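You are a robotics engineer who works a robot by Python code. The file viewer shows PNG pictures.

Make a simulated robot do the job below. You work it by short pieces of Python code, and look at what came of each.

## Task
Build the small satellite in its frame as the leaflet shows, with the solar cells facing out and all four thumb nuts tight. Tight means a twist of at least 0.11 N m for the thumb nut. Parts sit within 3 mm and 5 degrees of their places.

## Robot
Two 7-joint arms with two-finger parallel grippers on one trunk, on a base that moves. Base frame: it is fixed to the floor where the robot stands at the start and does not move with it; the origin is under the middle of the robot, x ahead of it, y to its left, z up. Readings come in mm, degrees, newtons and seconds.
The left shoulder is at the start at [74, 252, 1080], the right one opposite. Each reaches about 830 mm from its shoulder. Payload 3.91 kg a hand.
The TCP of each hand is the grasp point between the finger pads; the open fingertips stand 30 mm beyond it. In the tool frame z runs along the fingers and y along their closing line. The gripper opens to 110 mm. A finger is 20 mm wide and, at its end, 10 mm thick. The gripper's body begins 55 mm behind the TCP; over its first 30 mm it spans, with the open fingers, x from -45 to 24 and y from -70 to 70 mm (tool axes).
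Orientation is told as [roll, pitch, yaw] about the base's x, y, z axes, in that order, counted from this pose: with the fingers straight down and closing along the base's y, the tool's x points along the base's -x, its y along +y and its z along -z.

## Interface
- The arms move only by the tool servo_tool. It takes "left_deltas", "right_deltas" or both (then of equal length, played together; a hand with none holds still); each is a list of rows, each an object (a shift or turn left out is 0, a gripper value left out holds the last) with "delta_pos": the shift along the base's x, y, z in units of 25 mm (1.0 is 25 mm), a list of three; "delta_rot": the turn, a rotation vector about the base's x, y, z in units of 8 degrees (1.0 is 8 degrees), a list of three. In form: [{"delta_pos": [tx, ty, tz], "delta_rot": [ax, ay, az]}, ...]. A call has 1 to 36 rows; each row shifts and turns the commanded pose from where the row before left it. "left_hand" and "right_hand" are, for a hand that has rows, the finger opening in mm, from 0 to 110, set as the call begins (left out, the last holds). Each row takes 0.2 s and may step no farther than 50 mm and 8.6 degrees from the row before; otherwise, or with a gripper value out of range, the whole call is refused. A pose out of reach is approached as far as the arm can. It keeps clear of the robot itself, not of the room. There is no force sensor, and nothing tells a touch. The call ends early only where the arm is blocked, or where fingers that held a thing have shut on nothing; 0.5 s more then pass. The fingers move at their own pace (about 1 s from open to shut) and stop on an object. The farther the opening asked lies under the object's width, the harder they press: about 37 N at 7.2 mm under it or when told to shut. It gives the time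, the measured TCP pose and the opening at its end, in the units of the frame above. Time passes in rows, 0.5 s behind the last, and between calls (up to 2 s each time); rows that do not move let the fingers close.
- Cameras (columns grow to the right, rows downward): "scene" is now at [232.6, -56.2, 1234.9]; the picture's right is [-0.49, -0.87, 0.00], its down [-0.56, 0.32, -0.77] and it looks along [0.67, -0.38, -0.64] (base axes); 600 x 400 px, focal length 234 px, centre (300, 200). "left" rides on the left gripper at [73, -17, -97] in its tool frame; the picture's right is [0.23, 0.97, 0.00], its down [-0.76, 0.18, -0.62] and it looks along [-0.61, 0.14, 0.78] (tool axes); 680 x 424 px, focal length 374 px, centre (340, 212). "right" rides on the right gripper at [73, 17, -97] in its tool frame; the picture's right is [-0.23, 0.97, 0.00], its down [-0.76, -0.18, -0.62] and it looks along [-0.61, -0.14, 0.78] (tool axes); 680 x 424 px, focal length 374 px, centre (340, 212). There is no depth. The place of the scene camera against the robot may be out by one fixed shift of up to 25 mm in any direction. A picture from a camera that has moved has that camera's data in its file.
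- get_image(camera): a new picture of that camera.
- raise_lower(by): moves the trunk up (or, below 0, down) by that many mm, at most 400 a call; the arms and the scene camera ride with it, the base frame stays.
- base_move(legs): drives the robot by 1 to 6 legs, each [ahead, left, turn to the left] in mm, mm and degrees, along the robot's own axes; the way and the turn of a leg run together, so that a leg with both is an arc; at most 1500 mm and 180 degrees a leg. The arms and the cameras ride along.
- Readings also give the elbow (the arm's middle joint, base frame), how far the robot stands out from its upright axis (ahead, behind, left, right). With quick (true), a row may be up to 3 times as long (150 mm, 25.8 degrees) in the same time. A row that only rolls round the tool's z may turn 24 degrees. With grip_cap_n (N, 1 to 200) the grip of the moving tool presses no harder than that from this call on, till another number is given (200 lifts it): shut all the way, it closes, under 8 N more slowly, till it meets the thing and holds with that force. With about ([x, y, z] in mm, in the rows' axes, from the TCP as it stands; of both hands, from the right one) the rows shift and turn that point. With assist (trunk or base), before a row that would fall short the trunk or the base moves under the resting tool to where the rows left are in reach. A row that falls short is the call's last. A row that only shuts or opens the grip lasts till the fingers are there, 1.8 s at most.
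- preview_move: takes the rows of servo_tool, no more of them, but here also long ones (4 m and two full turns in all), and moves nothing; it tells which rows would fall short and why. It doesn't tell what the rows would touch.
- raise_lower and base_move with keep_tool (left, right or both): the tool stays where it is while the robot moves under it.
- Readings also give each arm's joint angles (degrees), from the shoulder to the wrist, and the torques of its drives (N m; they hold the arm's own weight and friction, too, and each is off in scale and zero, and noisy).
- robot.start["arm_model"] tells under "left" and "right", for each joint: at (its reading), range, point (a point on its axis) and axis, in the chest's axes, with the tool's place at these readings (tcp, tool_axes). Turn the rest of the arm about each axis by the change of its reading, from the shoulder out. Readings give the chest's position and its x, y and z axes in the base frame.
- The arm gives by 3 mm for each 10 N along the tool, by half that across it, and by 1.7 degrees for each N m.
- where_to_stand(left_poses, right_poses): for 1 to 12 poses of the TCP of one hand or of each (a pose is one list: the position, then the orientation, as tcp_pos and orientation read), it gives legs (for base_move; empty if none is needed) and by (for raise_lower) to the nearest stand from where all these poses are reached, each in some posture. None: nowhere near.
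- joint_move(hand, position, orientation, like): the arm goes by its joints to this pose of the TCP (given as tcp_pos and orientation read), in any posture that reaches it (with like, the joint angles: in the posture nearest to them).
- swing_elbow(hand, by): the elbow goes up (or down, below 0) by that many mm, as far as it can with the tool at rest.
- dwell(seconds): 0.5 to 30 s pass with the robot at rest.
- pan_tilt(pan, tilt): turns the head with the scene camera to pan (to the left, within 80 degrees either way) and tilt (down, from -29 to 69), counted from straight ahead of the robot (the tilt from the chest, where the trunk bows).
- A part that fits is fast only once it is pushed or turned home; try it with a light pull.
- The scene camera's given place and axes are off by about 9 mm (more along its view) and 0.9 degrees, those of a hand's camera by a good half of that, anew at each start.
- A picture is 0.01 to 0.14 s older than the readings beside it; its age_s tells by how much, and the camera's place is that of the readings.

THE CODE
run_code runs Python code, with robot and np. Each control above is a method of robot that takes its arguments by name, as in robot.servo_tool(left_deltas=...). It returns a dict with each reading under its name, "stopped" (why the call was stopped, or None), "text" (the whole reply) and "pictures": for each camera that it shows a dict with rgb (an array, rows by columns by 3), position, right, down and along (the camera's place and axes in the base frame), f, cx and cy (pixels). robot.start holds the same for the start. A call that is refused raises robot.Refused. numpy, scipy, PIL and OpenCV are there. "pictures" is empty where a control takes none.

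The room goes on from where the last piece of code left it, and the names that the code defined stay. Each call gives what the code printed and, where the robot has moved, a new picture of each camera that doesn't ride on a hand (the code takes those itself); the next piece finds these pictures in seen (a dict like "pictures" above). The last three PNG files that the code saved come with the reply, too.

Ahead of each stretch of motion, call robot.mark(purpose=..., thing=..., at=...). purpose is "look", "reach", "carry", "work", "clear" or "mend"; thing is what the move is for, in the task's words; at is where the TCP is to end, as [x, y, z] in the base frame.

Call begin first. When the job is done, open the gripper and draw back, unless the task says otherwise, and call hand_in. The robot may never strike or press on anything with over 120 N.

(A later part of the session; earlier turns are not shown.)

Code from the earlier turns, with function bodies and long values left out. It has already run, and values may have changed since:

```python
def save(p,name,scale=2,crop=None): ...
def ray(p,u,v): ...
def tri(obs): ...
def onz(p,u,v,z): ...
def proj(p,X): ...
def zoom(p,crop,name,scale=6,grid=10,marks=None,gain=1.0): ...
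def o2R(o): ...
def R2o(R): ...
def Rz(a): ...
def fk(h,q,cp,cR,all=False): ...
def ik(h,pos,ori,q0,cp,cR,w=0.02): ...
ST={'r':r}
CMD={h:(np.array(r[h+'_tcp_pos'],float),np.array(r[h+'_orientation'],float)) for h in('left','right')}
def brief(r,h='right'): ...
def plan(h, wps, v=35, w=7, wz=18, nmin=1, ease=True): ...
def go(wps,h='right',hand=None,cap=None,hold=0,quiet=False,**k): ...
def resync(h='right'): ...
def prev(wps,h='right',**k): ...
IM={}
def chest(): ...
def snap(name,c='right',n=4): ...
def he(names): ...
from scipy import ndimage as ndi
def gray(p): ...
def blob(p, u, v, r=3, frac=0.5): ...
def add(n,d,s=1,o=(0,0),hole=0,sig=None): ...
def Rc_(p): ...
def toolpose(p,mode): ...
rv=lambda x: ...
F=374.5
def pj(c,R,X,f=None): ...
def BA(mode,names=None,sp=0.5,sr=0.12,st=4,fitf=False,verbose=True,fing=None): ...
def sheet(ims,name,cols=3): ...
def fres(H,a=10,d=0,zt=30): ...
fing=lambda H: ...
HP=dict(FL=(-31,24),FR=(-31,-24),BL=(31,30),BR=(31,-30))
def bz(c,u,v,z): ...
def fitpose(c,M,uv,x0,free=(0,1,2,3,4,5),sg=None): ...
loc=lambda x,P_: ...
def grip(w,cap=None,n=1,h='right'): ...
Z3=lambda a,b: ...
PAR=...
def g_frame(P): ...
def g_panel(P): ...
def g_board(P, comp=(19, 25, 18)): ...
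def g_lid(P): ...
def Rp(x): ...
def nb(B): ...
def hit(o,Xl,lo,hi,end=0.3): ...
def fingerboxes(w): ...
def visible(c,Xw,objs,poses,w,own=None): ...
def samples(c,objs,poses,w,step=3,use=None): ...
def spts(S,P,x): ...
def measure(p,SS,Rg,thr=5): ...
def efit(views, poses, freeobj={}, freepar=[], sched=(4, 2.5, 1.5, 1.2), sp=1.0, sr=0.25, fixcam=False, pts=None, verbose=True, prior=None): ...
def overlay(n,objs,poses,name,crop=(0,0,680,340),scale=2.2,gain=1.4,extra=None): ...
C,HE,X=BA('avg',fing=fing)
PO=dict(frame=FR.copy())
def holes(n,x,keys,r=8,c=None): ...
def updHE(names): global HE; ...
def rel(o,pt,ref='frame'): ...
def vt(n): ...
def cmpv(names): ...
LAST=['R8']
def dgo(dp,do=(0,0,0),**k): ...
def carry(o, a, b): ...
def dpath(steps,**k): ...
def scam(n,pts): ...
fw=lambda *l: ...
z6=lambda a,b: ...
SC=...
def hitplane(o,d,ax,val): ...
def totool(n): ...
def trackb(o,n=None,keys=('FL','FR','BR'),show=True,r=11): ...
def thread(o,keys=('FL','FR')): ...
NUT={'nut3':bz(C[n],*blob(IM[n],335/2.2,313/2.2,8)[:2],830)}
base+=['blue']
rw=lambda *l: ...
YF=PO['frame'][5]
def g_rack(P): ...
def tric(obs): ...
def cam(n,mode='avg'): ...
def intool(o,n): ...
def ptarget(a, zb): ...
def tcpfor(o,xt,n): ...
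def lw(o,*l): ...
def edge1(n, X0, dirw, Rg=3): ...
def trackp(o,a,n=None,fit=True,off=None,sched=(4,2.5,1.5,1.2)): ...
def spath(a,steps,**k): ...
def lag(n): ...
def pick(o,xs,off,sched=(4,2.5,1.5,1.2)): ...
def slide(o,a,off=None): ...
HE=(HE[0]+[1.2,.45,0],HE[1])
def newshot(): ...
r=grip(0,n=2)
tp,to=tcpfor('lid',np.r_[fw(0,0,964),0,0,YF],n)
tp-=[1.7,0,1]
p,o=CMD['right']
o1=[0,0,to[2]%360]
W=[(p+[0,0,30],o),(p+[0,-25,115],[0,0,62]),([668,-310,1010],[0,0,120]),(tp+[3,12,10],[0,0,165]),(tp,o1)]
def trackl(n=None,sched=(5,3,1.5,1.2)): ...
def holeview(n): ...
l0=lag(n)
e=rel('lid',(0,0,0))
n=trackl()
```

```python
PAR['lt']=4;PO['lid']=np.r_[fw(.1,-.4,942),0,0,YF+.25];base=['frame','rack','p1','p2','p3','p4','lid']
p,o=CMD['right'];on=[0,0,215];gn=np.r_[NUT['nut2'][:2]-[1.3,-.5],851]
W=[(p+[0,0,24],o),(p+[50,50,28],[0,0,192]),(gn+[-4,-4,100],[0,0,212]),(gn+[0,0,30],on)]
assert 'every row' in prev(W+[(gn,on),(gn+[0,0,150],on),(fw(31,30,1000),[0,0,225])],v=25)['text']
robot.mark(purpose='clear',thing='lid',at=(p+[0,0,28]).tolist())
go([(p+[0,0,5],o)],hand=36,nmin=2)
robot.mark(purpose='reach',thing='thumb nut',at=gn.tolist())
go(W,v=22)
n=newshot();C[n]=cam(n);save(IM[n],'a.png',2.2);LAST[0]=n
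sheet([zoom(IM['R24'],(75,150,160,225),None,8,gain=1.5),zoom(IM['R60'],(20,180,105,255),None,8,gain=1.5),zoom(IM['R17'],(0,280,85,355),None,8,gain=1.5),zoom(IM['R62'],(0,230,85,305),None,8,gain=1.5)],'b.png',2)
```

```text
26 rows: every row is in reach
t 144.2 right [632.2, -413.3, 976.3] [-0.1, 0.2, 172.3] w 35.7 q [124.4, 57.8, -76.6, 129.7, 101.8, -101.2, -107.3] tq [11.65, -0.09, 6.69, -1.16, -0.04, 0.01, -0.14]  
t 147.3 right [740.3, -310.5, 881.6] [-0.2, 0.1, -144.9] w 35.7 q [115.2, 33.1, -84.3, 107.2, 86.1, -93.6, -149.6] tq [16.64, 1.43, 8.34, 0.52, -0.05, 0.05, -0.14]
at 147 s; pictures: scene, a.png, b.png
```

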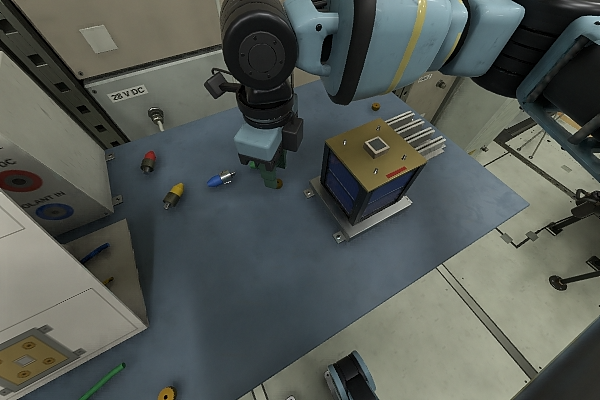

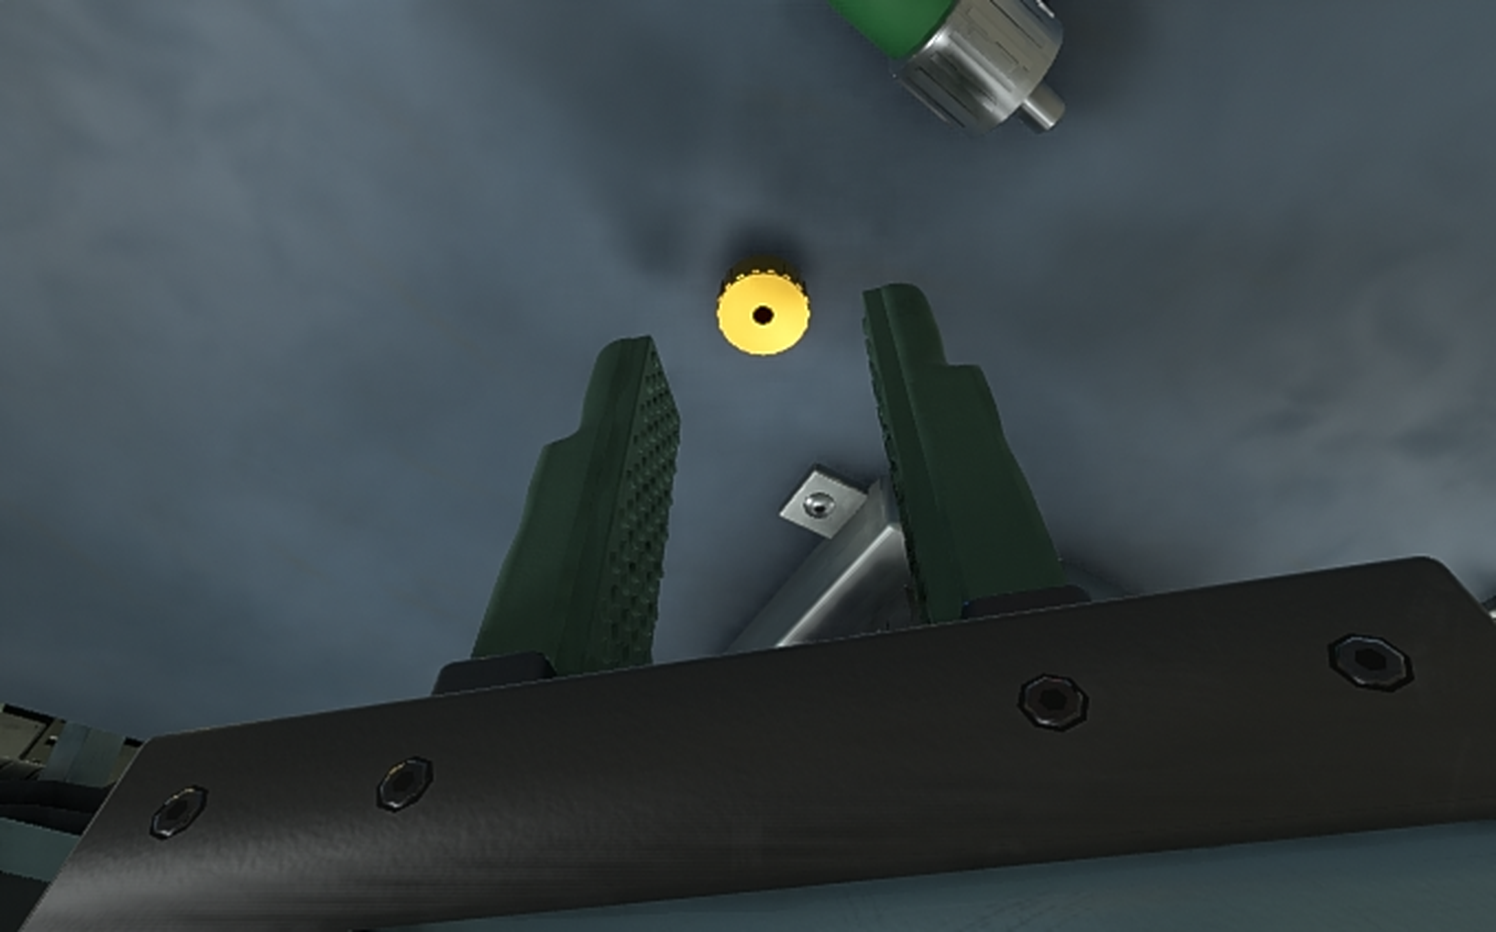

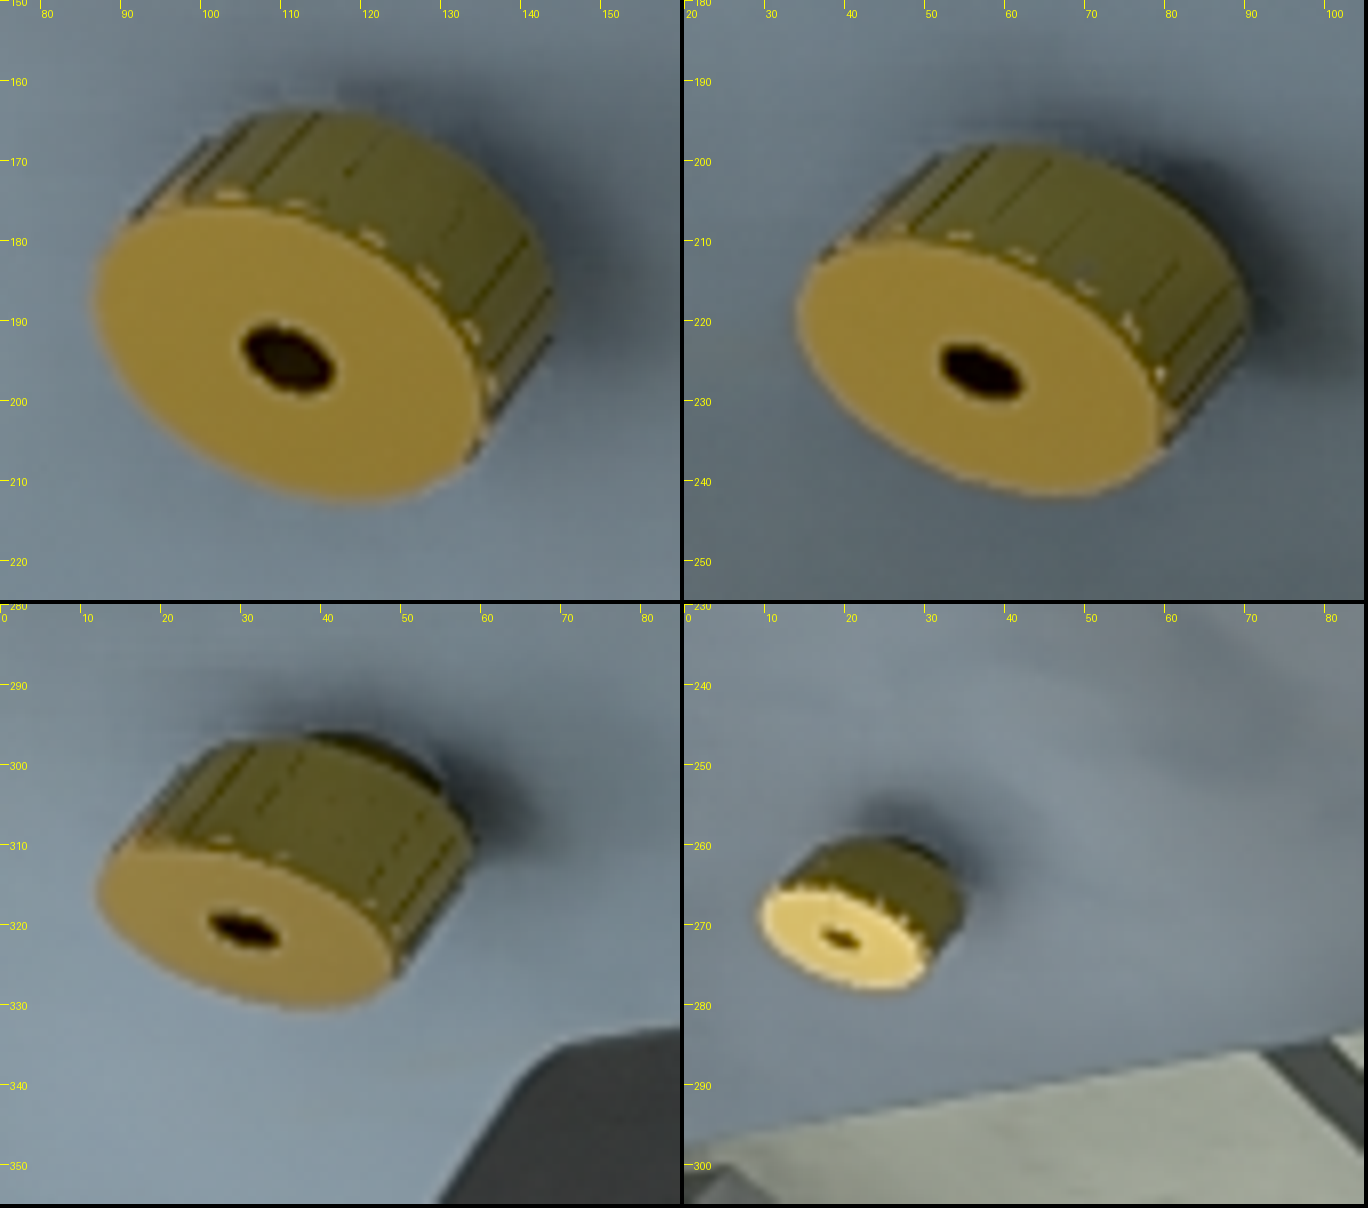

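```python
def nuthole(n,Xn,r=None):
    u=pj(*C[n],Xn);d=(Xn-C[n][0])@C[n][1][:,2];r=r or max(4,F*4.2/d)
    g=ndi.gaussian_filter(gray(IM[n]),r/4);i=u.astype(int);k=int(r*1.1);sub=g[i[1]-k:i[1]+k+1,i[0]-k:i[0]+k+1];a,b=np.unravel_index(sub.argmin(),sub.shape)
    return blob(IM[n],i[0]-k+b+.5,i[1]-k+a+.5,r)[:2]
def nutrad(n,Xn):
    p=IM[n]
    if 'spl' not in p: p['spl']=[ndi.spline_filter(np.asarray(p['rgb'],float)[...,i]) for i in range(3)]
    d=Xn[:2]-C[n][0][:2];a0=np.arctan2(d[1],d[0]);out=[];rr=np.arange(8,12,.04)
    for a in a0+np.radians(np.arange(-45,46,5)):
        Qq=pj(*C[n],Xn+rr[:,None]*np.array([np.cos(a),np.sin(a),0]));G=[ndi.map_coordinates(ch,[Qq[:,1]-.5,Qq[:,0]-.5],order=3,prefilter=False) for ch in p['spl']]
        y=G[0]-G[2];out.append(rr[5:-5][(y[:-10]-y[10:]).argmax()])
    return np.median(out)
ns=['R59','R60','R54','R58','R28','R22','R14','R12','R36']
x,e=tric([(m,*nuthole(m,NUT['nut2'])) for m in ns]);print(x,e)
x,e=tric([(m,*nuthole(m,NUT['nut2'])) for m in ns+['R65']]);print(x,e);NUT['nut2']=x
print([round(nutrad(m,bz(C[m],*nuthole(m,x),x[2])),2) for m in ns+['R65']])
for k,X0,ns in [('nut4',X['nut4'],['R29','R30','R37','R44','R45','R52','R16','R17','R54']),('nut3',NUT['nut3'],['R44','R45','R23','R24','R54','R4'])]:
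    x,e=tric([(m,*nuthole(m,X0)) for m in ns]);print(k,x,e);NUT[k]=x
NUT['nut1']=bz(C['R62'],19.6,271.8,831.5);print(NUT['nut1'],onz(SC,166.5,396,831.5))
n='R65';h=nuthole(n,NUT['nut2']);print(h,[bz(C[n],*h,z).round(2) for z in(830.5,831.5)],vt(n));cmpv([n])
```

```text
[ 740.  -310.7  830.7] [0.5, 0.3, 0.2, 1.0, 0.0, 0.2, 0.4, 0.3, 0.3]
[ 740.2 -310.6  830.4] [0.4, 0.5, 0.2, 1.0, 0.0, 0.2, 0.5, 0.4, 0.3, 0.4]
[np.float64(8.96), np.float64(9.0), np.float64(8.88), np.float64(8.84), np.float64(8.8), np.float64(8.8), np.float64(8.84), np.float64(8.8), np.float64(8.68), np.float64(9.2)]
nut4 [ 787.  -621.9  831.3] [0.2, 0.2, 0.0, 0.4, 0.1, 0.3, 0.5, 0.3, 0.2]
nut3 [ 873.9 -600.5  830. ] [1.5, 1.5, 1.6, 1.7, 7.4, 2.0]
[560.67348772 -32.11815702 831.5       ] [565.  -35.7 831.5]
(np.float64(346.8711884309173), np.float64(143.44867447475784)) [array([ 740.71, -310.53,  830.5 ]), array([ 741.19, -310.33,  831.5 ])] [ 741.62384608 -310.75604633  881.84487689   -0.22775386    0.08344449 -144.93021733]
R65 [ 741.62 -310.76  881.84   -0.23    0.08 -144.93] ('tcp', array([-1.32,  0.26, -0.24,  0.03,  0.02,  0.03])) ('cam', array([-1.28,  0.04, -0.36, -0.03, -0.02, -0.03])) ('cmd', array([-2.37,  0.78, -0.84,  0.23, -0.08, -0.07]))
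at 147 s; pictures: none, as the robot has not moved
```

```python
p,o=CMD['right']
go([([p[0]-.5,p[1]+.15,852.2],o)],v=9)
r=grip(0,cap=18,n=2);assert 15<r['right_width']<20
def nutin(n,zt):
    # nut's top centre in the tool frame, at tool depth zt
    v=vt(n);R=o2R(v[3:]);h=nuthole(n,v[:3]+R@[0,0,zt]);d=HE[1]@np.array([(h[0]-340)/F,(h[1]-212)/F,1]);return (HE[0]+d*(zt-HE[0][2])/d[2]).round(2),np.round(h,2)
n=newshot();C[n]=cam(n);cmpv([n]);ZT=vt(n)[2]-830.8;print(nutin(n,ZT));NG=n
zoom(IM[n],(300,110,400,210),'b.png',8,gain=1.2)
tp=fw(31,30,950+4+13+ZT)-[1.5,-.7,1.6];p,o=CMD['right'];o1=[0,0,225]
W=[(p+[0,0,50],o),(p+[-3,-3,125],[0,0,220]),(tp+[22,22,18],o1),(tp,o1)]
assert 'every row' in prev(W,v=22)['text']
robot.mark(purpose='carry',thing='thumb nut',at=(tp-[0,0,7]).tolist())
go(W,v=22)
def trackn(n=None,sched=(5,3,1.5,1.2),show=True):
    n=n or newshot();C[n]=cam(n);efit({n:base},PO,sp=.8,sr=.06,sched=sched);LAST[0]=n
    v=vt(n);t,h=nutin(n,ZT);b=v[:3]+o2R(v[3:])@(t+[0,0,13])
    print('nut in tool',t,h,'nut bottom in frame',(Rp(PO['frame']).T@(b-PO['frame'][:3])).round(2),'vt-cmd',(v[:3]-CMD['right'][0]).round(2),'ori',v[3:].round(2))
    if show: overlay(n,base,PO,'a.png')
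    return n
n=trackn();zoom(snap('S15','scene'),(300,90,420,200),'c.png',8,gain=1.6)
```

```text
t 148.6 right [740.1, -310.0, 852.6] [-0.2, 0.1, -145.0] w 35.7 q [113.3, 33.1, -86.6, 107.0, 83.6, -90.8, -149.7] tq [16.49, 1.32, 8.01, 0.85, -0.1, 0.1, -0.04]  
t 149.9 right [740.1, -309.9, 852.6] [-0.3, 0.1, -144.9] w 16.3 q [113.3, 33.2, -86.6, 107.0, 83.6, -90.8, -149.8] tq [16.76, 0.64, 7.63, 1.01, -0.02, 0.02, -0.06]  
R66 [ 741.34 -310.3   853.34   -0.34    0.06 -144.92] ('tcp', array([-1.24,  0.4 , -0.74,  0.04,  0.04,  0.02])) ('cam', array([-1.36, -0.1 ,  0.14, -0.04, -0.04, -0.02])) ('cmd', array([-2.58,  0.48, -1.14,  0.34, -0.06, -0.08]))
(array([ 1.41,  1.06, 22.54]), array([350.04, 173.89]))
12 rows: every row is in reach
t 152.8 right [665.2, -387.4, 988.5] [0.0, 0.0, -135.0] w 16.3 q [125.2, 49.6, -75.5, 122.2, 101.8, -103.3, -159.0] tq [13.32, -0.55, 6.5, -1.32, -0.13, 0.04, -0.08]  
R67 cam-prior [-1.32  1.09  0.94] [-0.09 -0.24  0.05] {'frame': (523, 0.36), 'rack': (898, 0.19), 'p1': (29, 0.37), 'p3': (30, 0.86), 'lid': (261, 0.56)}
nut in tool [-0.18  0.34 22.54] [349.06 177.7 ] nut bottom in frame [ 30.43  29.8  954.53] vt-cmd [ 0.7  -0.41  2.13] ori [   0.14    0.06 -134.98]
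at 153 s; pictures: scene, b.png, a.png, c.png
```

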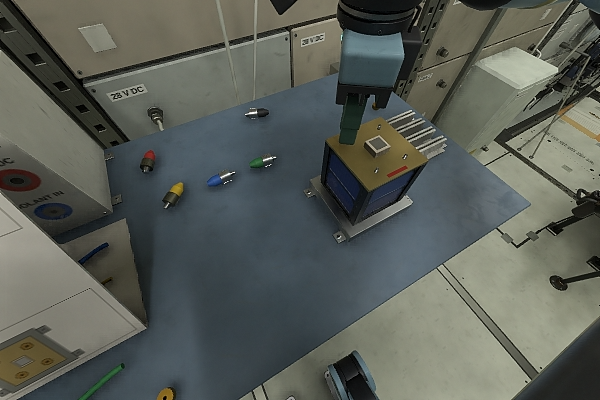

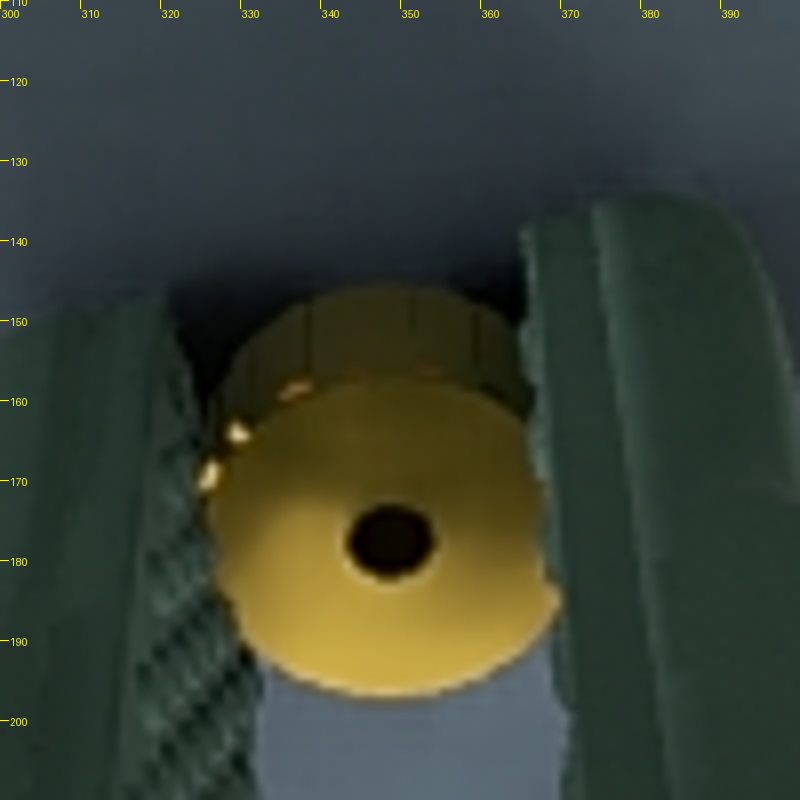

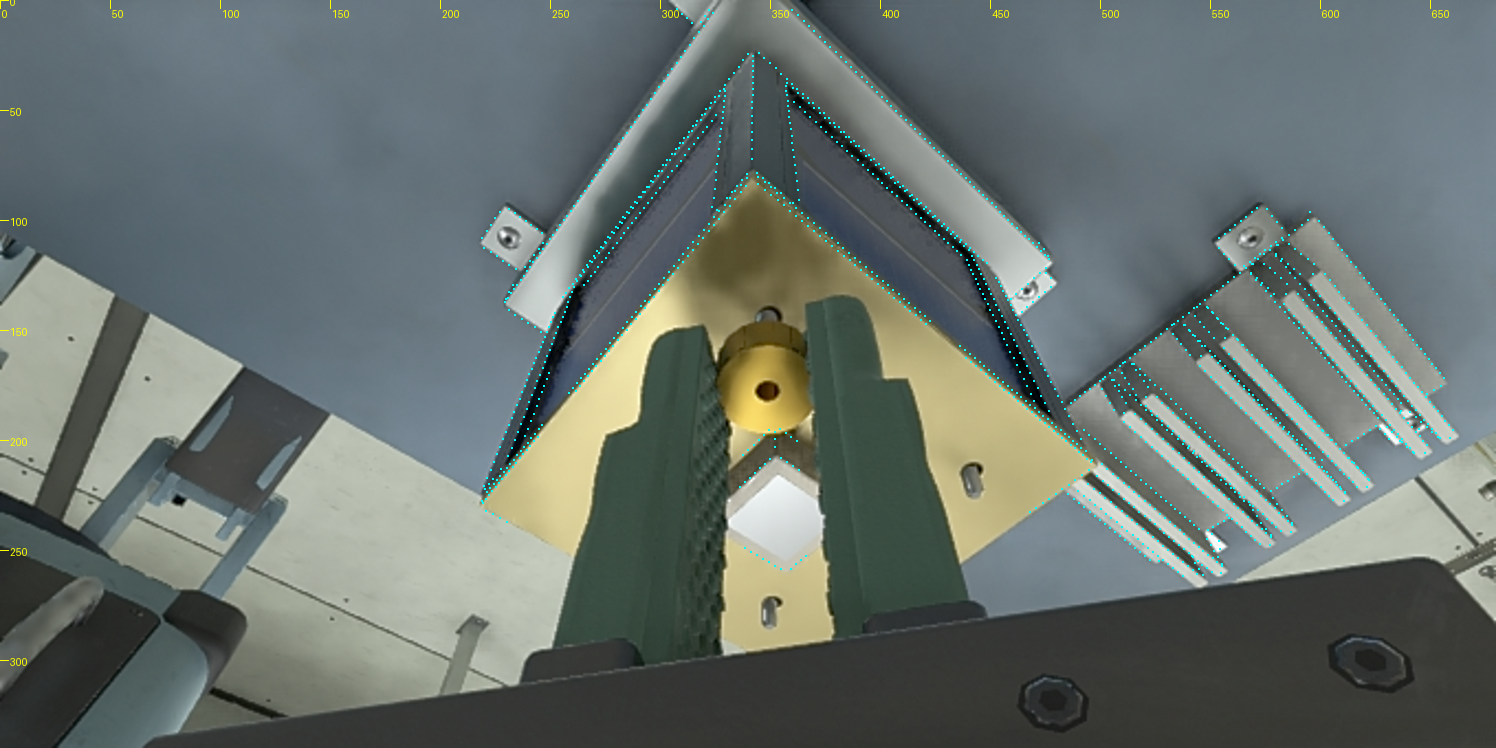

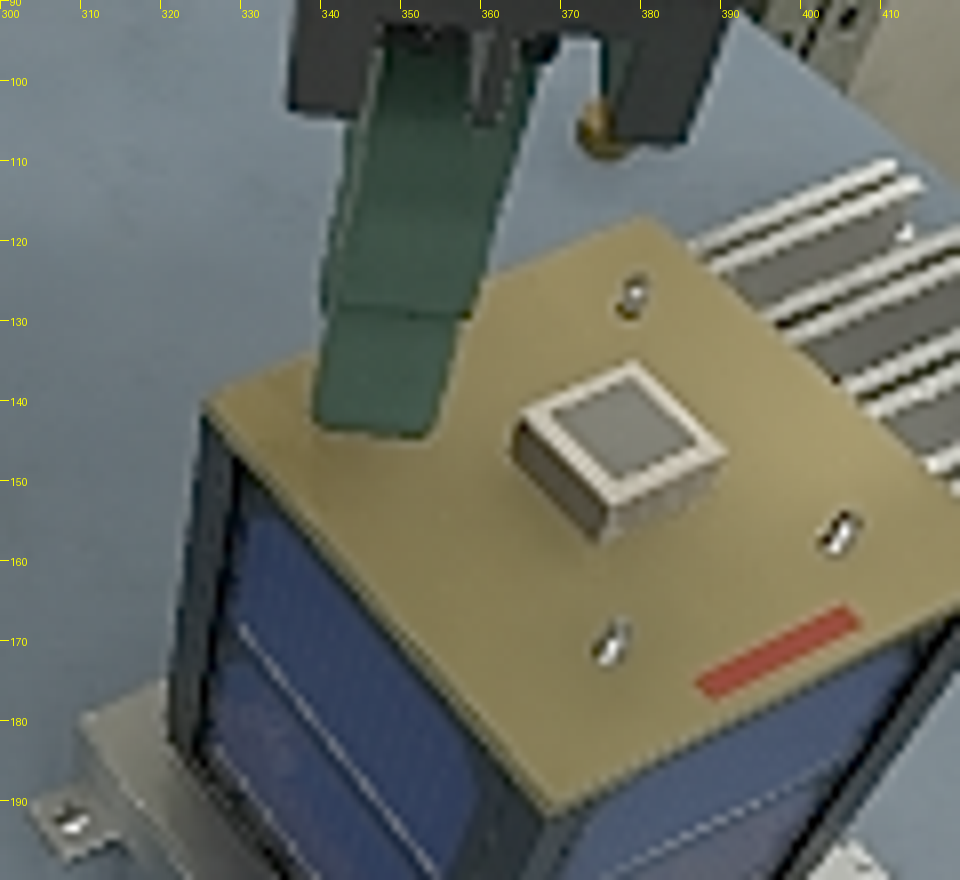

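```python
def nutin(n,zt,h0=None):
    h0=h0 if h0 is not None else H0
    h=blob(IM[n],*h0,8,0.4)[:2];d=HE[1]@np.array([(h[0]-340)/F,(h[1]-212)/F,1]);return (HE[0]+d*(zt-HE[0][2])/d[2]).round(2),np.round(h,2)
H0=(348.8,177.6)
def nview(n,k):
    v=vt(n);t,h=nutin(n,ZT);R=o2R(v[3:]);a=v[:3]+R@np.r_[t[:2],v[2]-942]
    return zoom(IM[n],(315,125,385,205),None,8,gain=1.4,marks=[pj(*C[n],a),pj(*C[n],fw(*HP[k],942)),h])
i0=nview('R67','BL')
dpath([(.3,.08,-3.5),(0,0,-4.5)],v=1.6,ease=False);n=trackn();sheet([i0,nview(n,'BL')],'b.png',2)
```

```text
t 154.2 right [666.5, -387.0, 981.8] [0.0, -0.1, -135.1] w 16.5 q [124.3, 49.8, -75.9, 122.4, 100.8, -102.7, -159.1] tq [13.56, 0.84, 6.92, -0.82, -0.04, -0.04, -0.13]  
R68 cam-prior [-1.36  0.42  0.16] [-0.04 -0.2   0.06] {'frame': (541, 0.36), 'rack': (895, 0.2), 'p1': (24, 0.48), 'p3': (27, 0.63), 'lid': (239, 0.46)}
nut in tool [ 0.13  0.34 22.54] [348.89 177.04] nut bottom in frame [ 31.63  29.92 947.05] vt-cmd [ 1.48 -0.72  2.64] ori [   0.04   -0.04 -135.02]
at 154 s; pictures: scene, a.png, b.png
```

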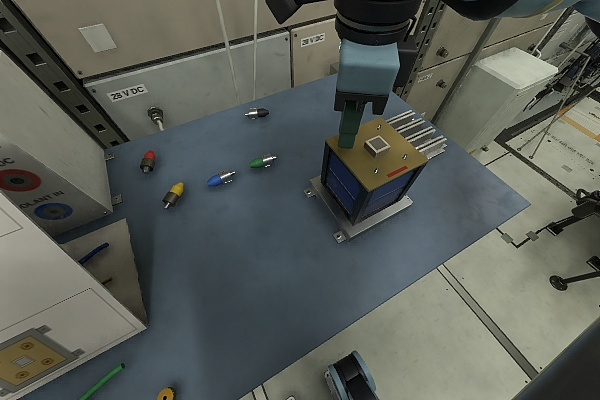

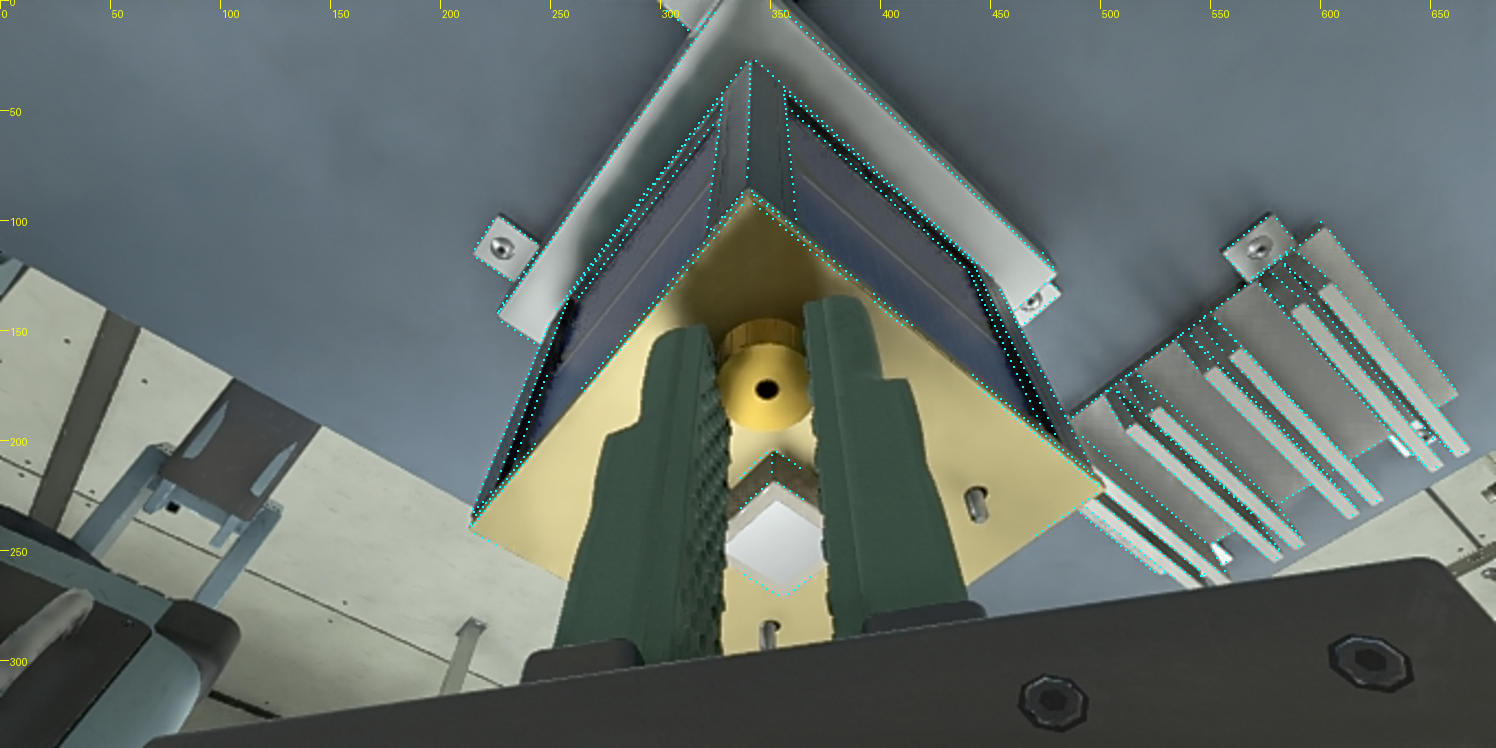

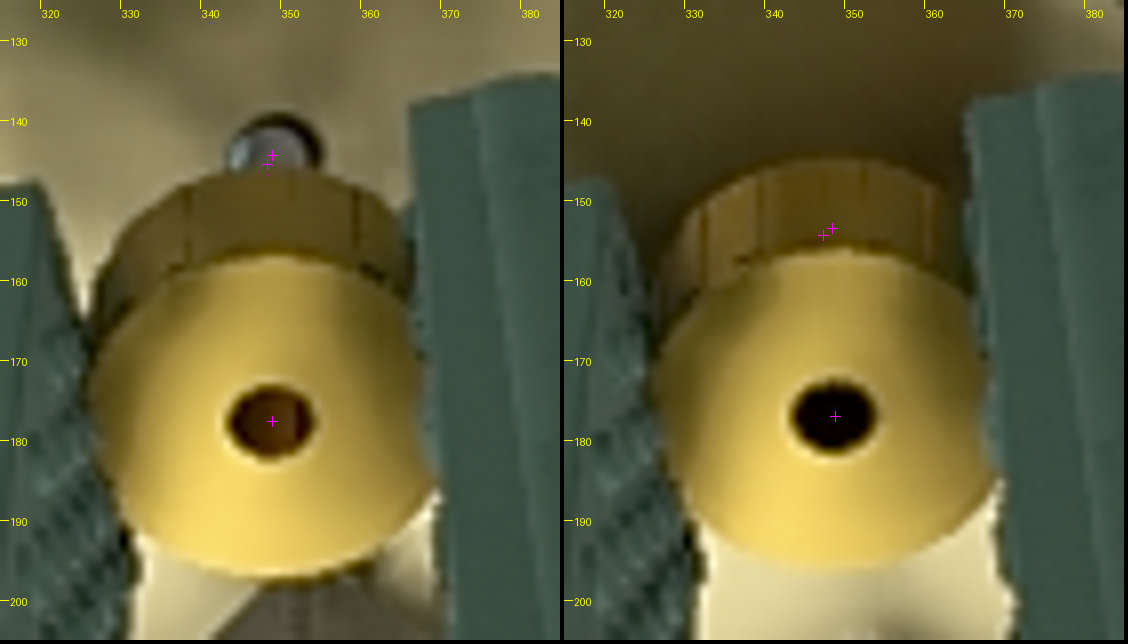

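```python
def roll(da,dz=0,step=22,hand=None,cap=None,dxy=(0,0),tail=None):
    rows=[]
    if dz or np.any(dxy): rows.append({'delta_pos':[dxy[0]/25,dxy[1]/25,dz/25]})
    k=max(1,int(np.ceil(abs(da)/step)));rows+=[{'delta_rot':[0,0,da/k/8]}]*k
    a=dict(right_deltas=rows)
    if hand is not None:a['right_hand']=hand
    if cap is not None:a['grip_cap_n']=cap
    r=robot.servo_tool(**a);ST['r']=r;p,o=CMD['right'];CMD['right']=(p+[*dxy,dz],o+[0,0,da]);brief(r)
    if r['stopped']: print(r['text']);raise RuntimeError('stopped')
    return r
robot.mark(purpose='work',thing='thumb nut',at=fw(31,30,978).tolist())
roll(-110,dz=-1.0,dxy=(-.2,0));n=trackn();i0=nview(n,'BL')
sheet([nview('R68','BL'),i0],'b.png',2)
```

```text
t 156.0 right [667.1, -387.1, 980.1] [-0.1, -0.2, 115.1] w 15.9 q [128.5, 50.6, -81.2, 122.7, 101.9, -99.4, -49.9] tq [13.7, -0.03, 7.49, -1.12, -0.1, 0.04, -0.02]  
R69 cam-prior [-1.27  0.76  0.7 ] [-0.02  0.01  0.03] {'frame': (131, 0.38), 'p3': (30, 0.14), 'lid': (361, 0.17)}
nut in tool [ 0.19  0.29 22.54] [348.73 176.94] nut bottom in frame [ 30.9   29.55 945.49] vt-cmd [ 1.42 -1.01  2.09] ori [ -0.07  -0.2  115.11]
at 156 s; pictures: scene, a.png, b.png
```

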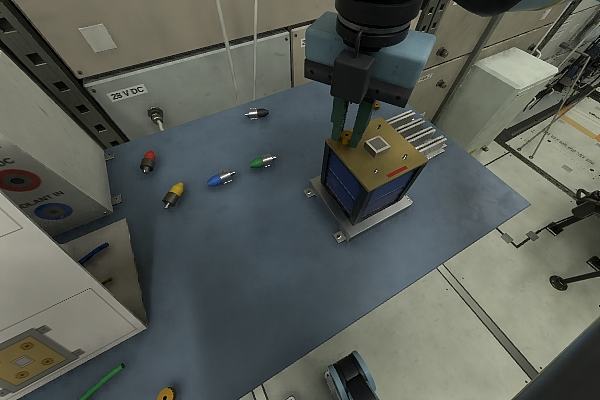

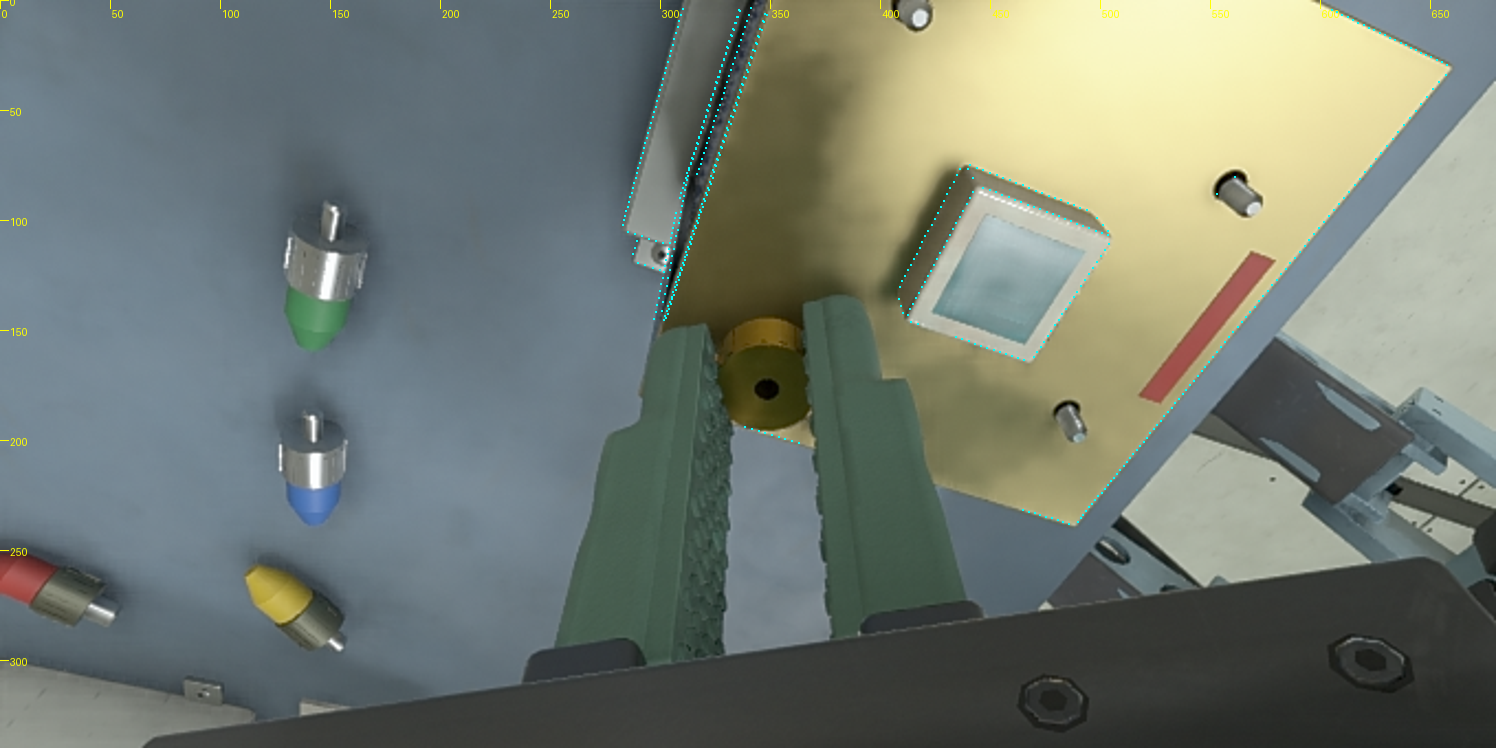

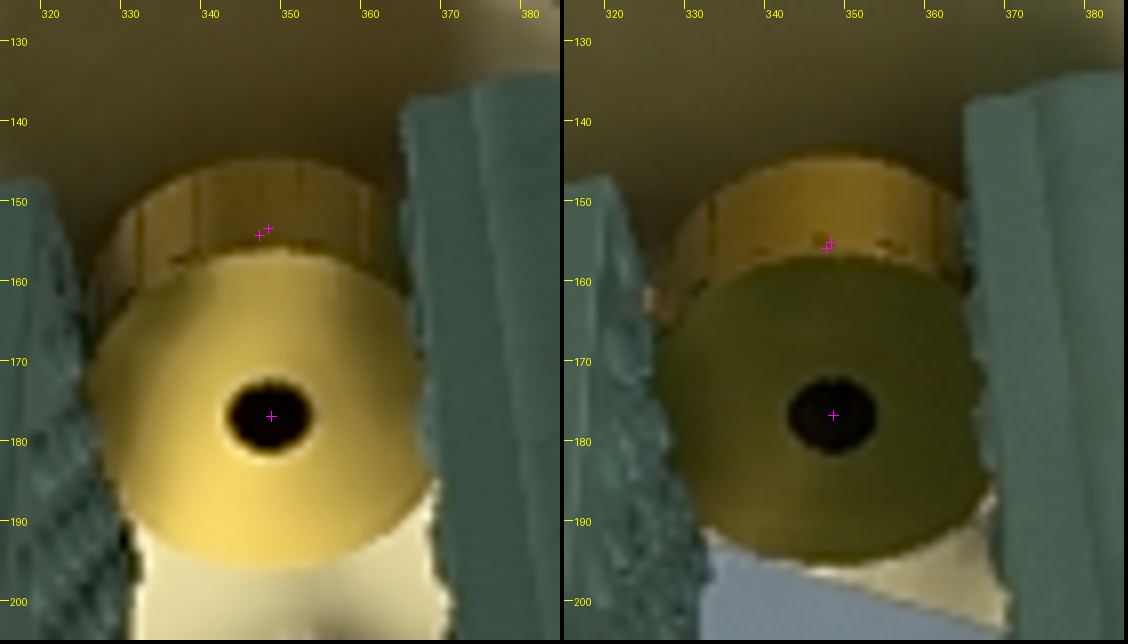

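```python
roll(-110,dz=-2.0);n=trackn();sheet([nview('R69','BL'),nview(n,'BL')],'b.png',2)
```

```text
t 157.7 right [664.7, -386.8, 979.9] [-0.1, 0.2, 5.0] w 15.9 q [134.8, 50.8, -88.4, 122.7, 103.8, -95.5, 59.4] tq [12.42, -0.37, 6.58, -2.59, -0.51, 0.14, 0.0]  
R70 cam-prior [-0.23 -0.29  0.05] [-0.05 -0.15  0.07] {'frame': (18, 0.29), 'rack': (958, 0.17), 'lid': (296, 0.18)}
nut in tool [ 0.15  0.23 22.54] [348.61 177.05] nut bottom in frame [ 30.3   29.98 944.62] vt-cmd [ 0.81 -0.78  3.22] ori [-0.17 -0.07  5.06]
at 158 s; pictures: scene, a.png, b.png
```

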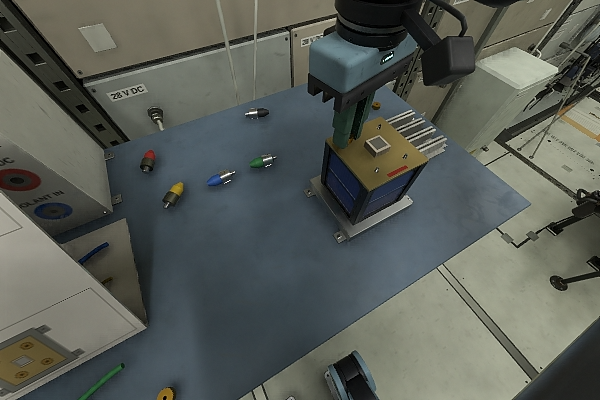

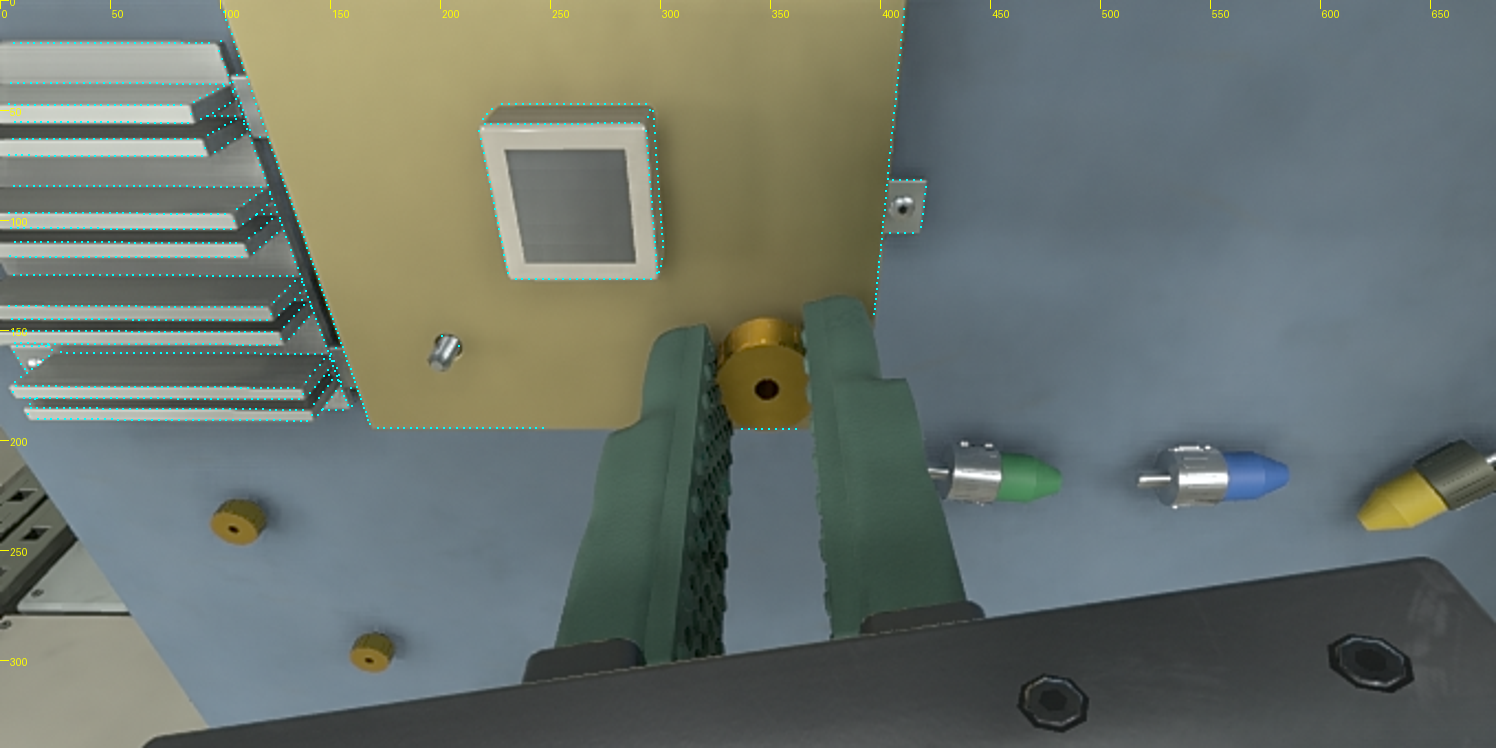

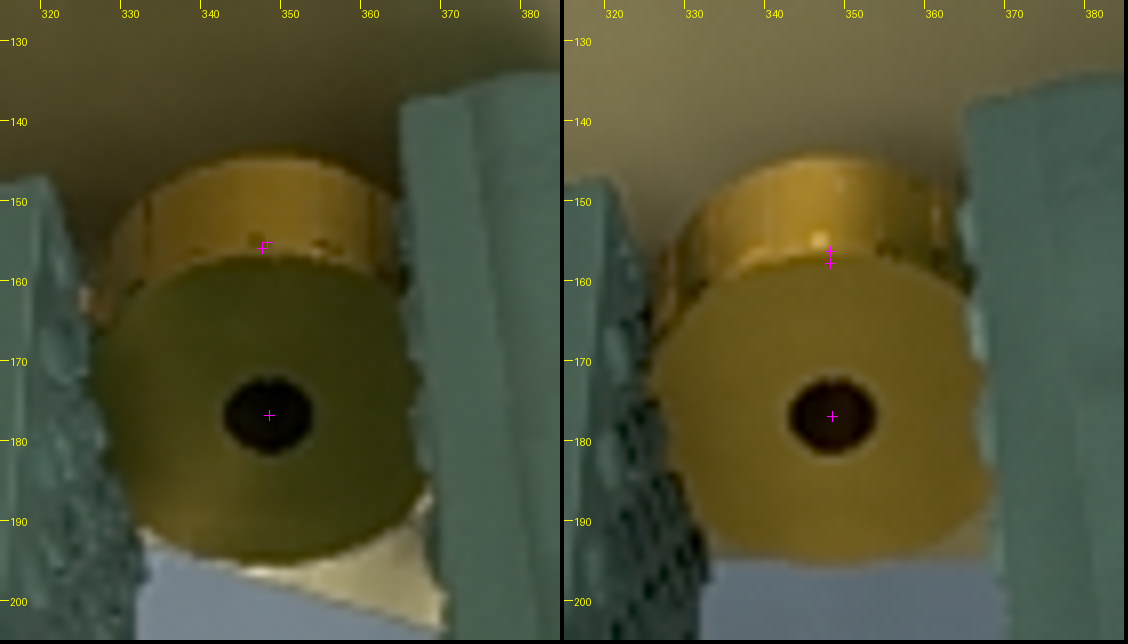

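```python
roll(-105);n=trackn();sheet([nview('R70','BL'),nview(n,'BL')],'b.png',2)
zoom(snap('S16','scene'),(300,90,420,200),'c.png',8,gain=1.6)
```

```text
t 159.0 right [665.2, -385.1, 979.7] [0.1, 0.1, -100.1] w 15.9 q [139.7, 50.8, -94.4, 122.8, 105.2, -91.9, 163.7] tq [12.47, -1.57, 6.04, -1.59, 0.04, -0.01, -0.03]  
R71 cam-prior [-1.08 -0.3   0.48] [ 0.04 -0.17  0.08] {'frame': (343, 0.43), 'rack': (122, 0.16), 'p1': (37, 0.94), 'lid': (205, 0.07)}
nut in tool [ 0.19  0.24 22.54] [348.6  176.96] nut bottom in frame [ 31.    30.57 945.45] vt-cmd [ 1.05 -0.43  4.05] ori [   0.21    0.2  -100.01]
at 159 s; pictures: scene, a.png, b.png, c.png
```

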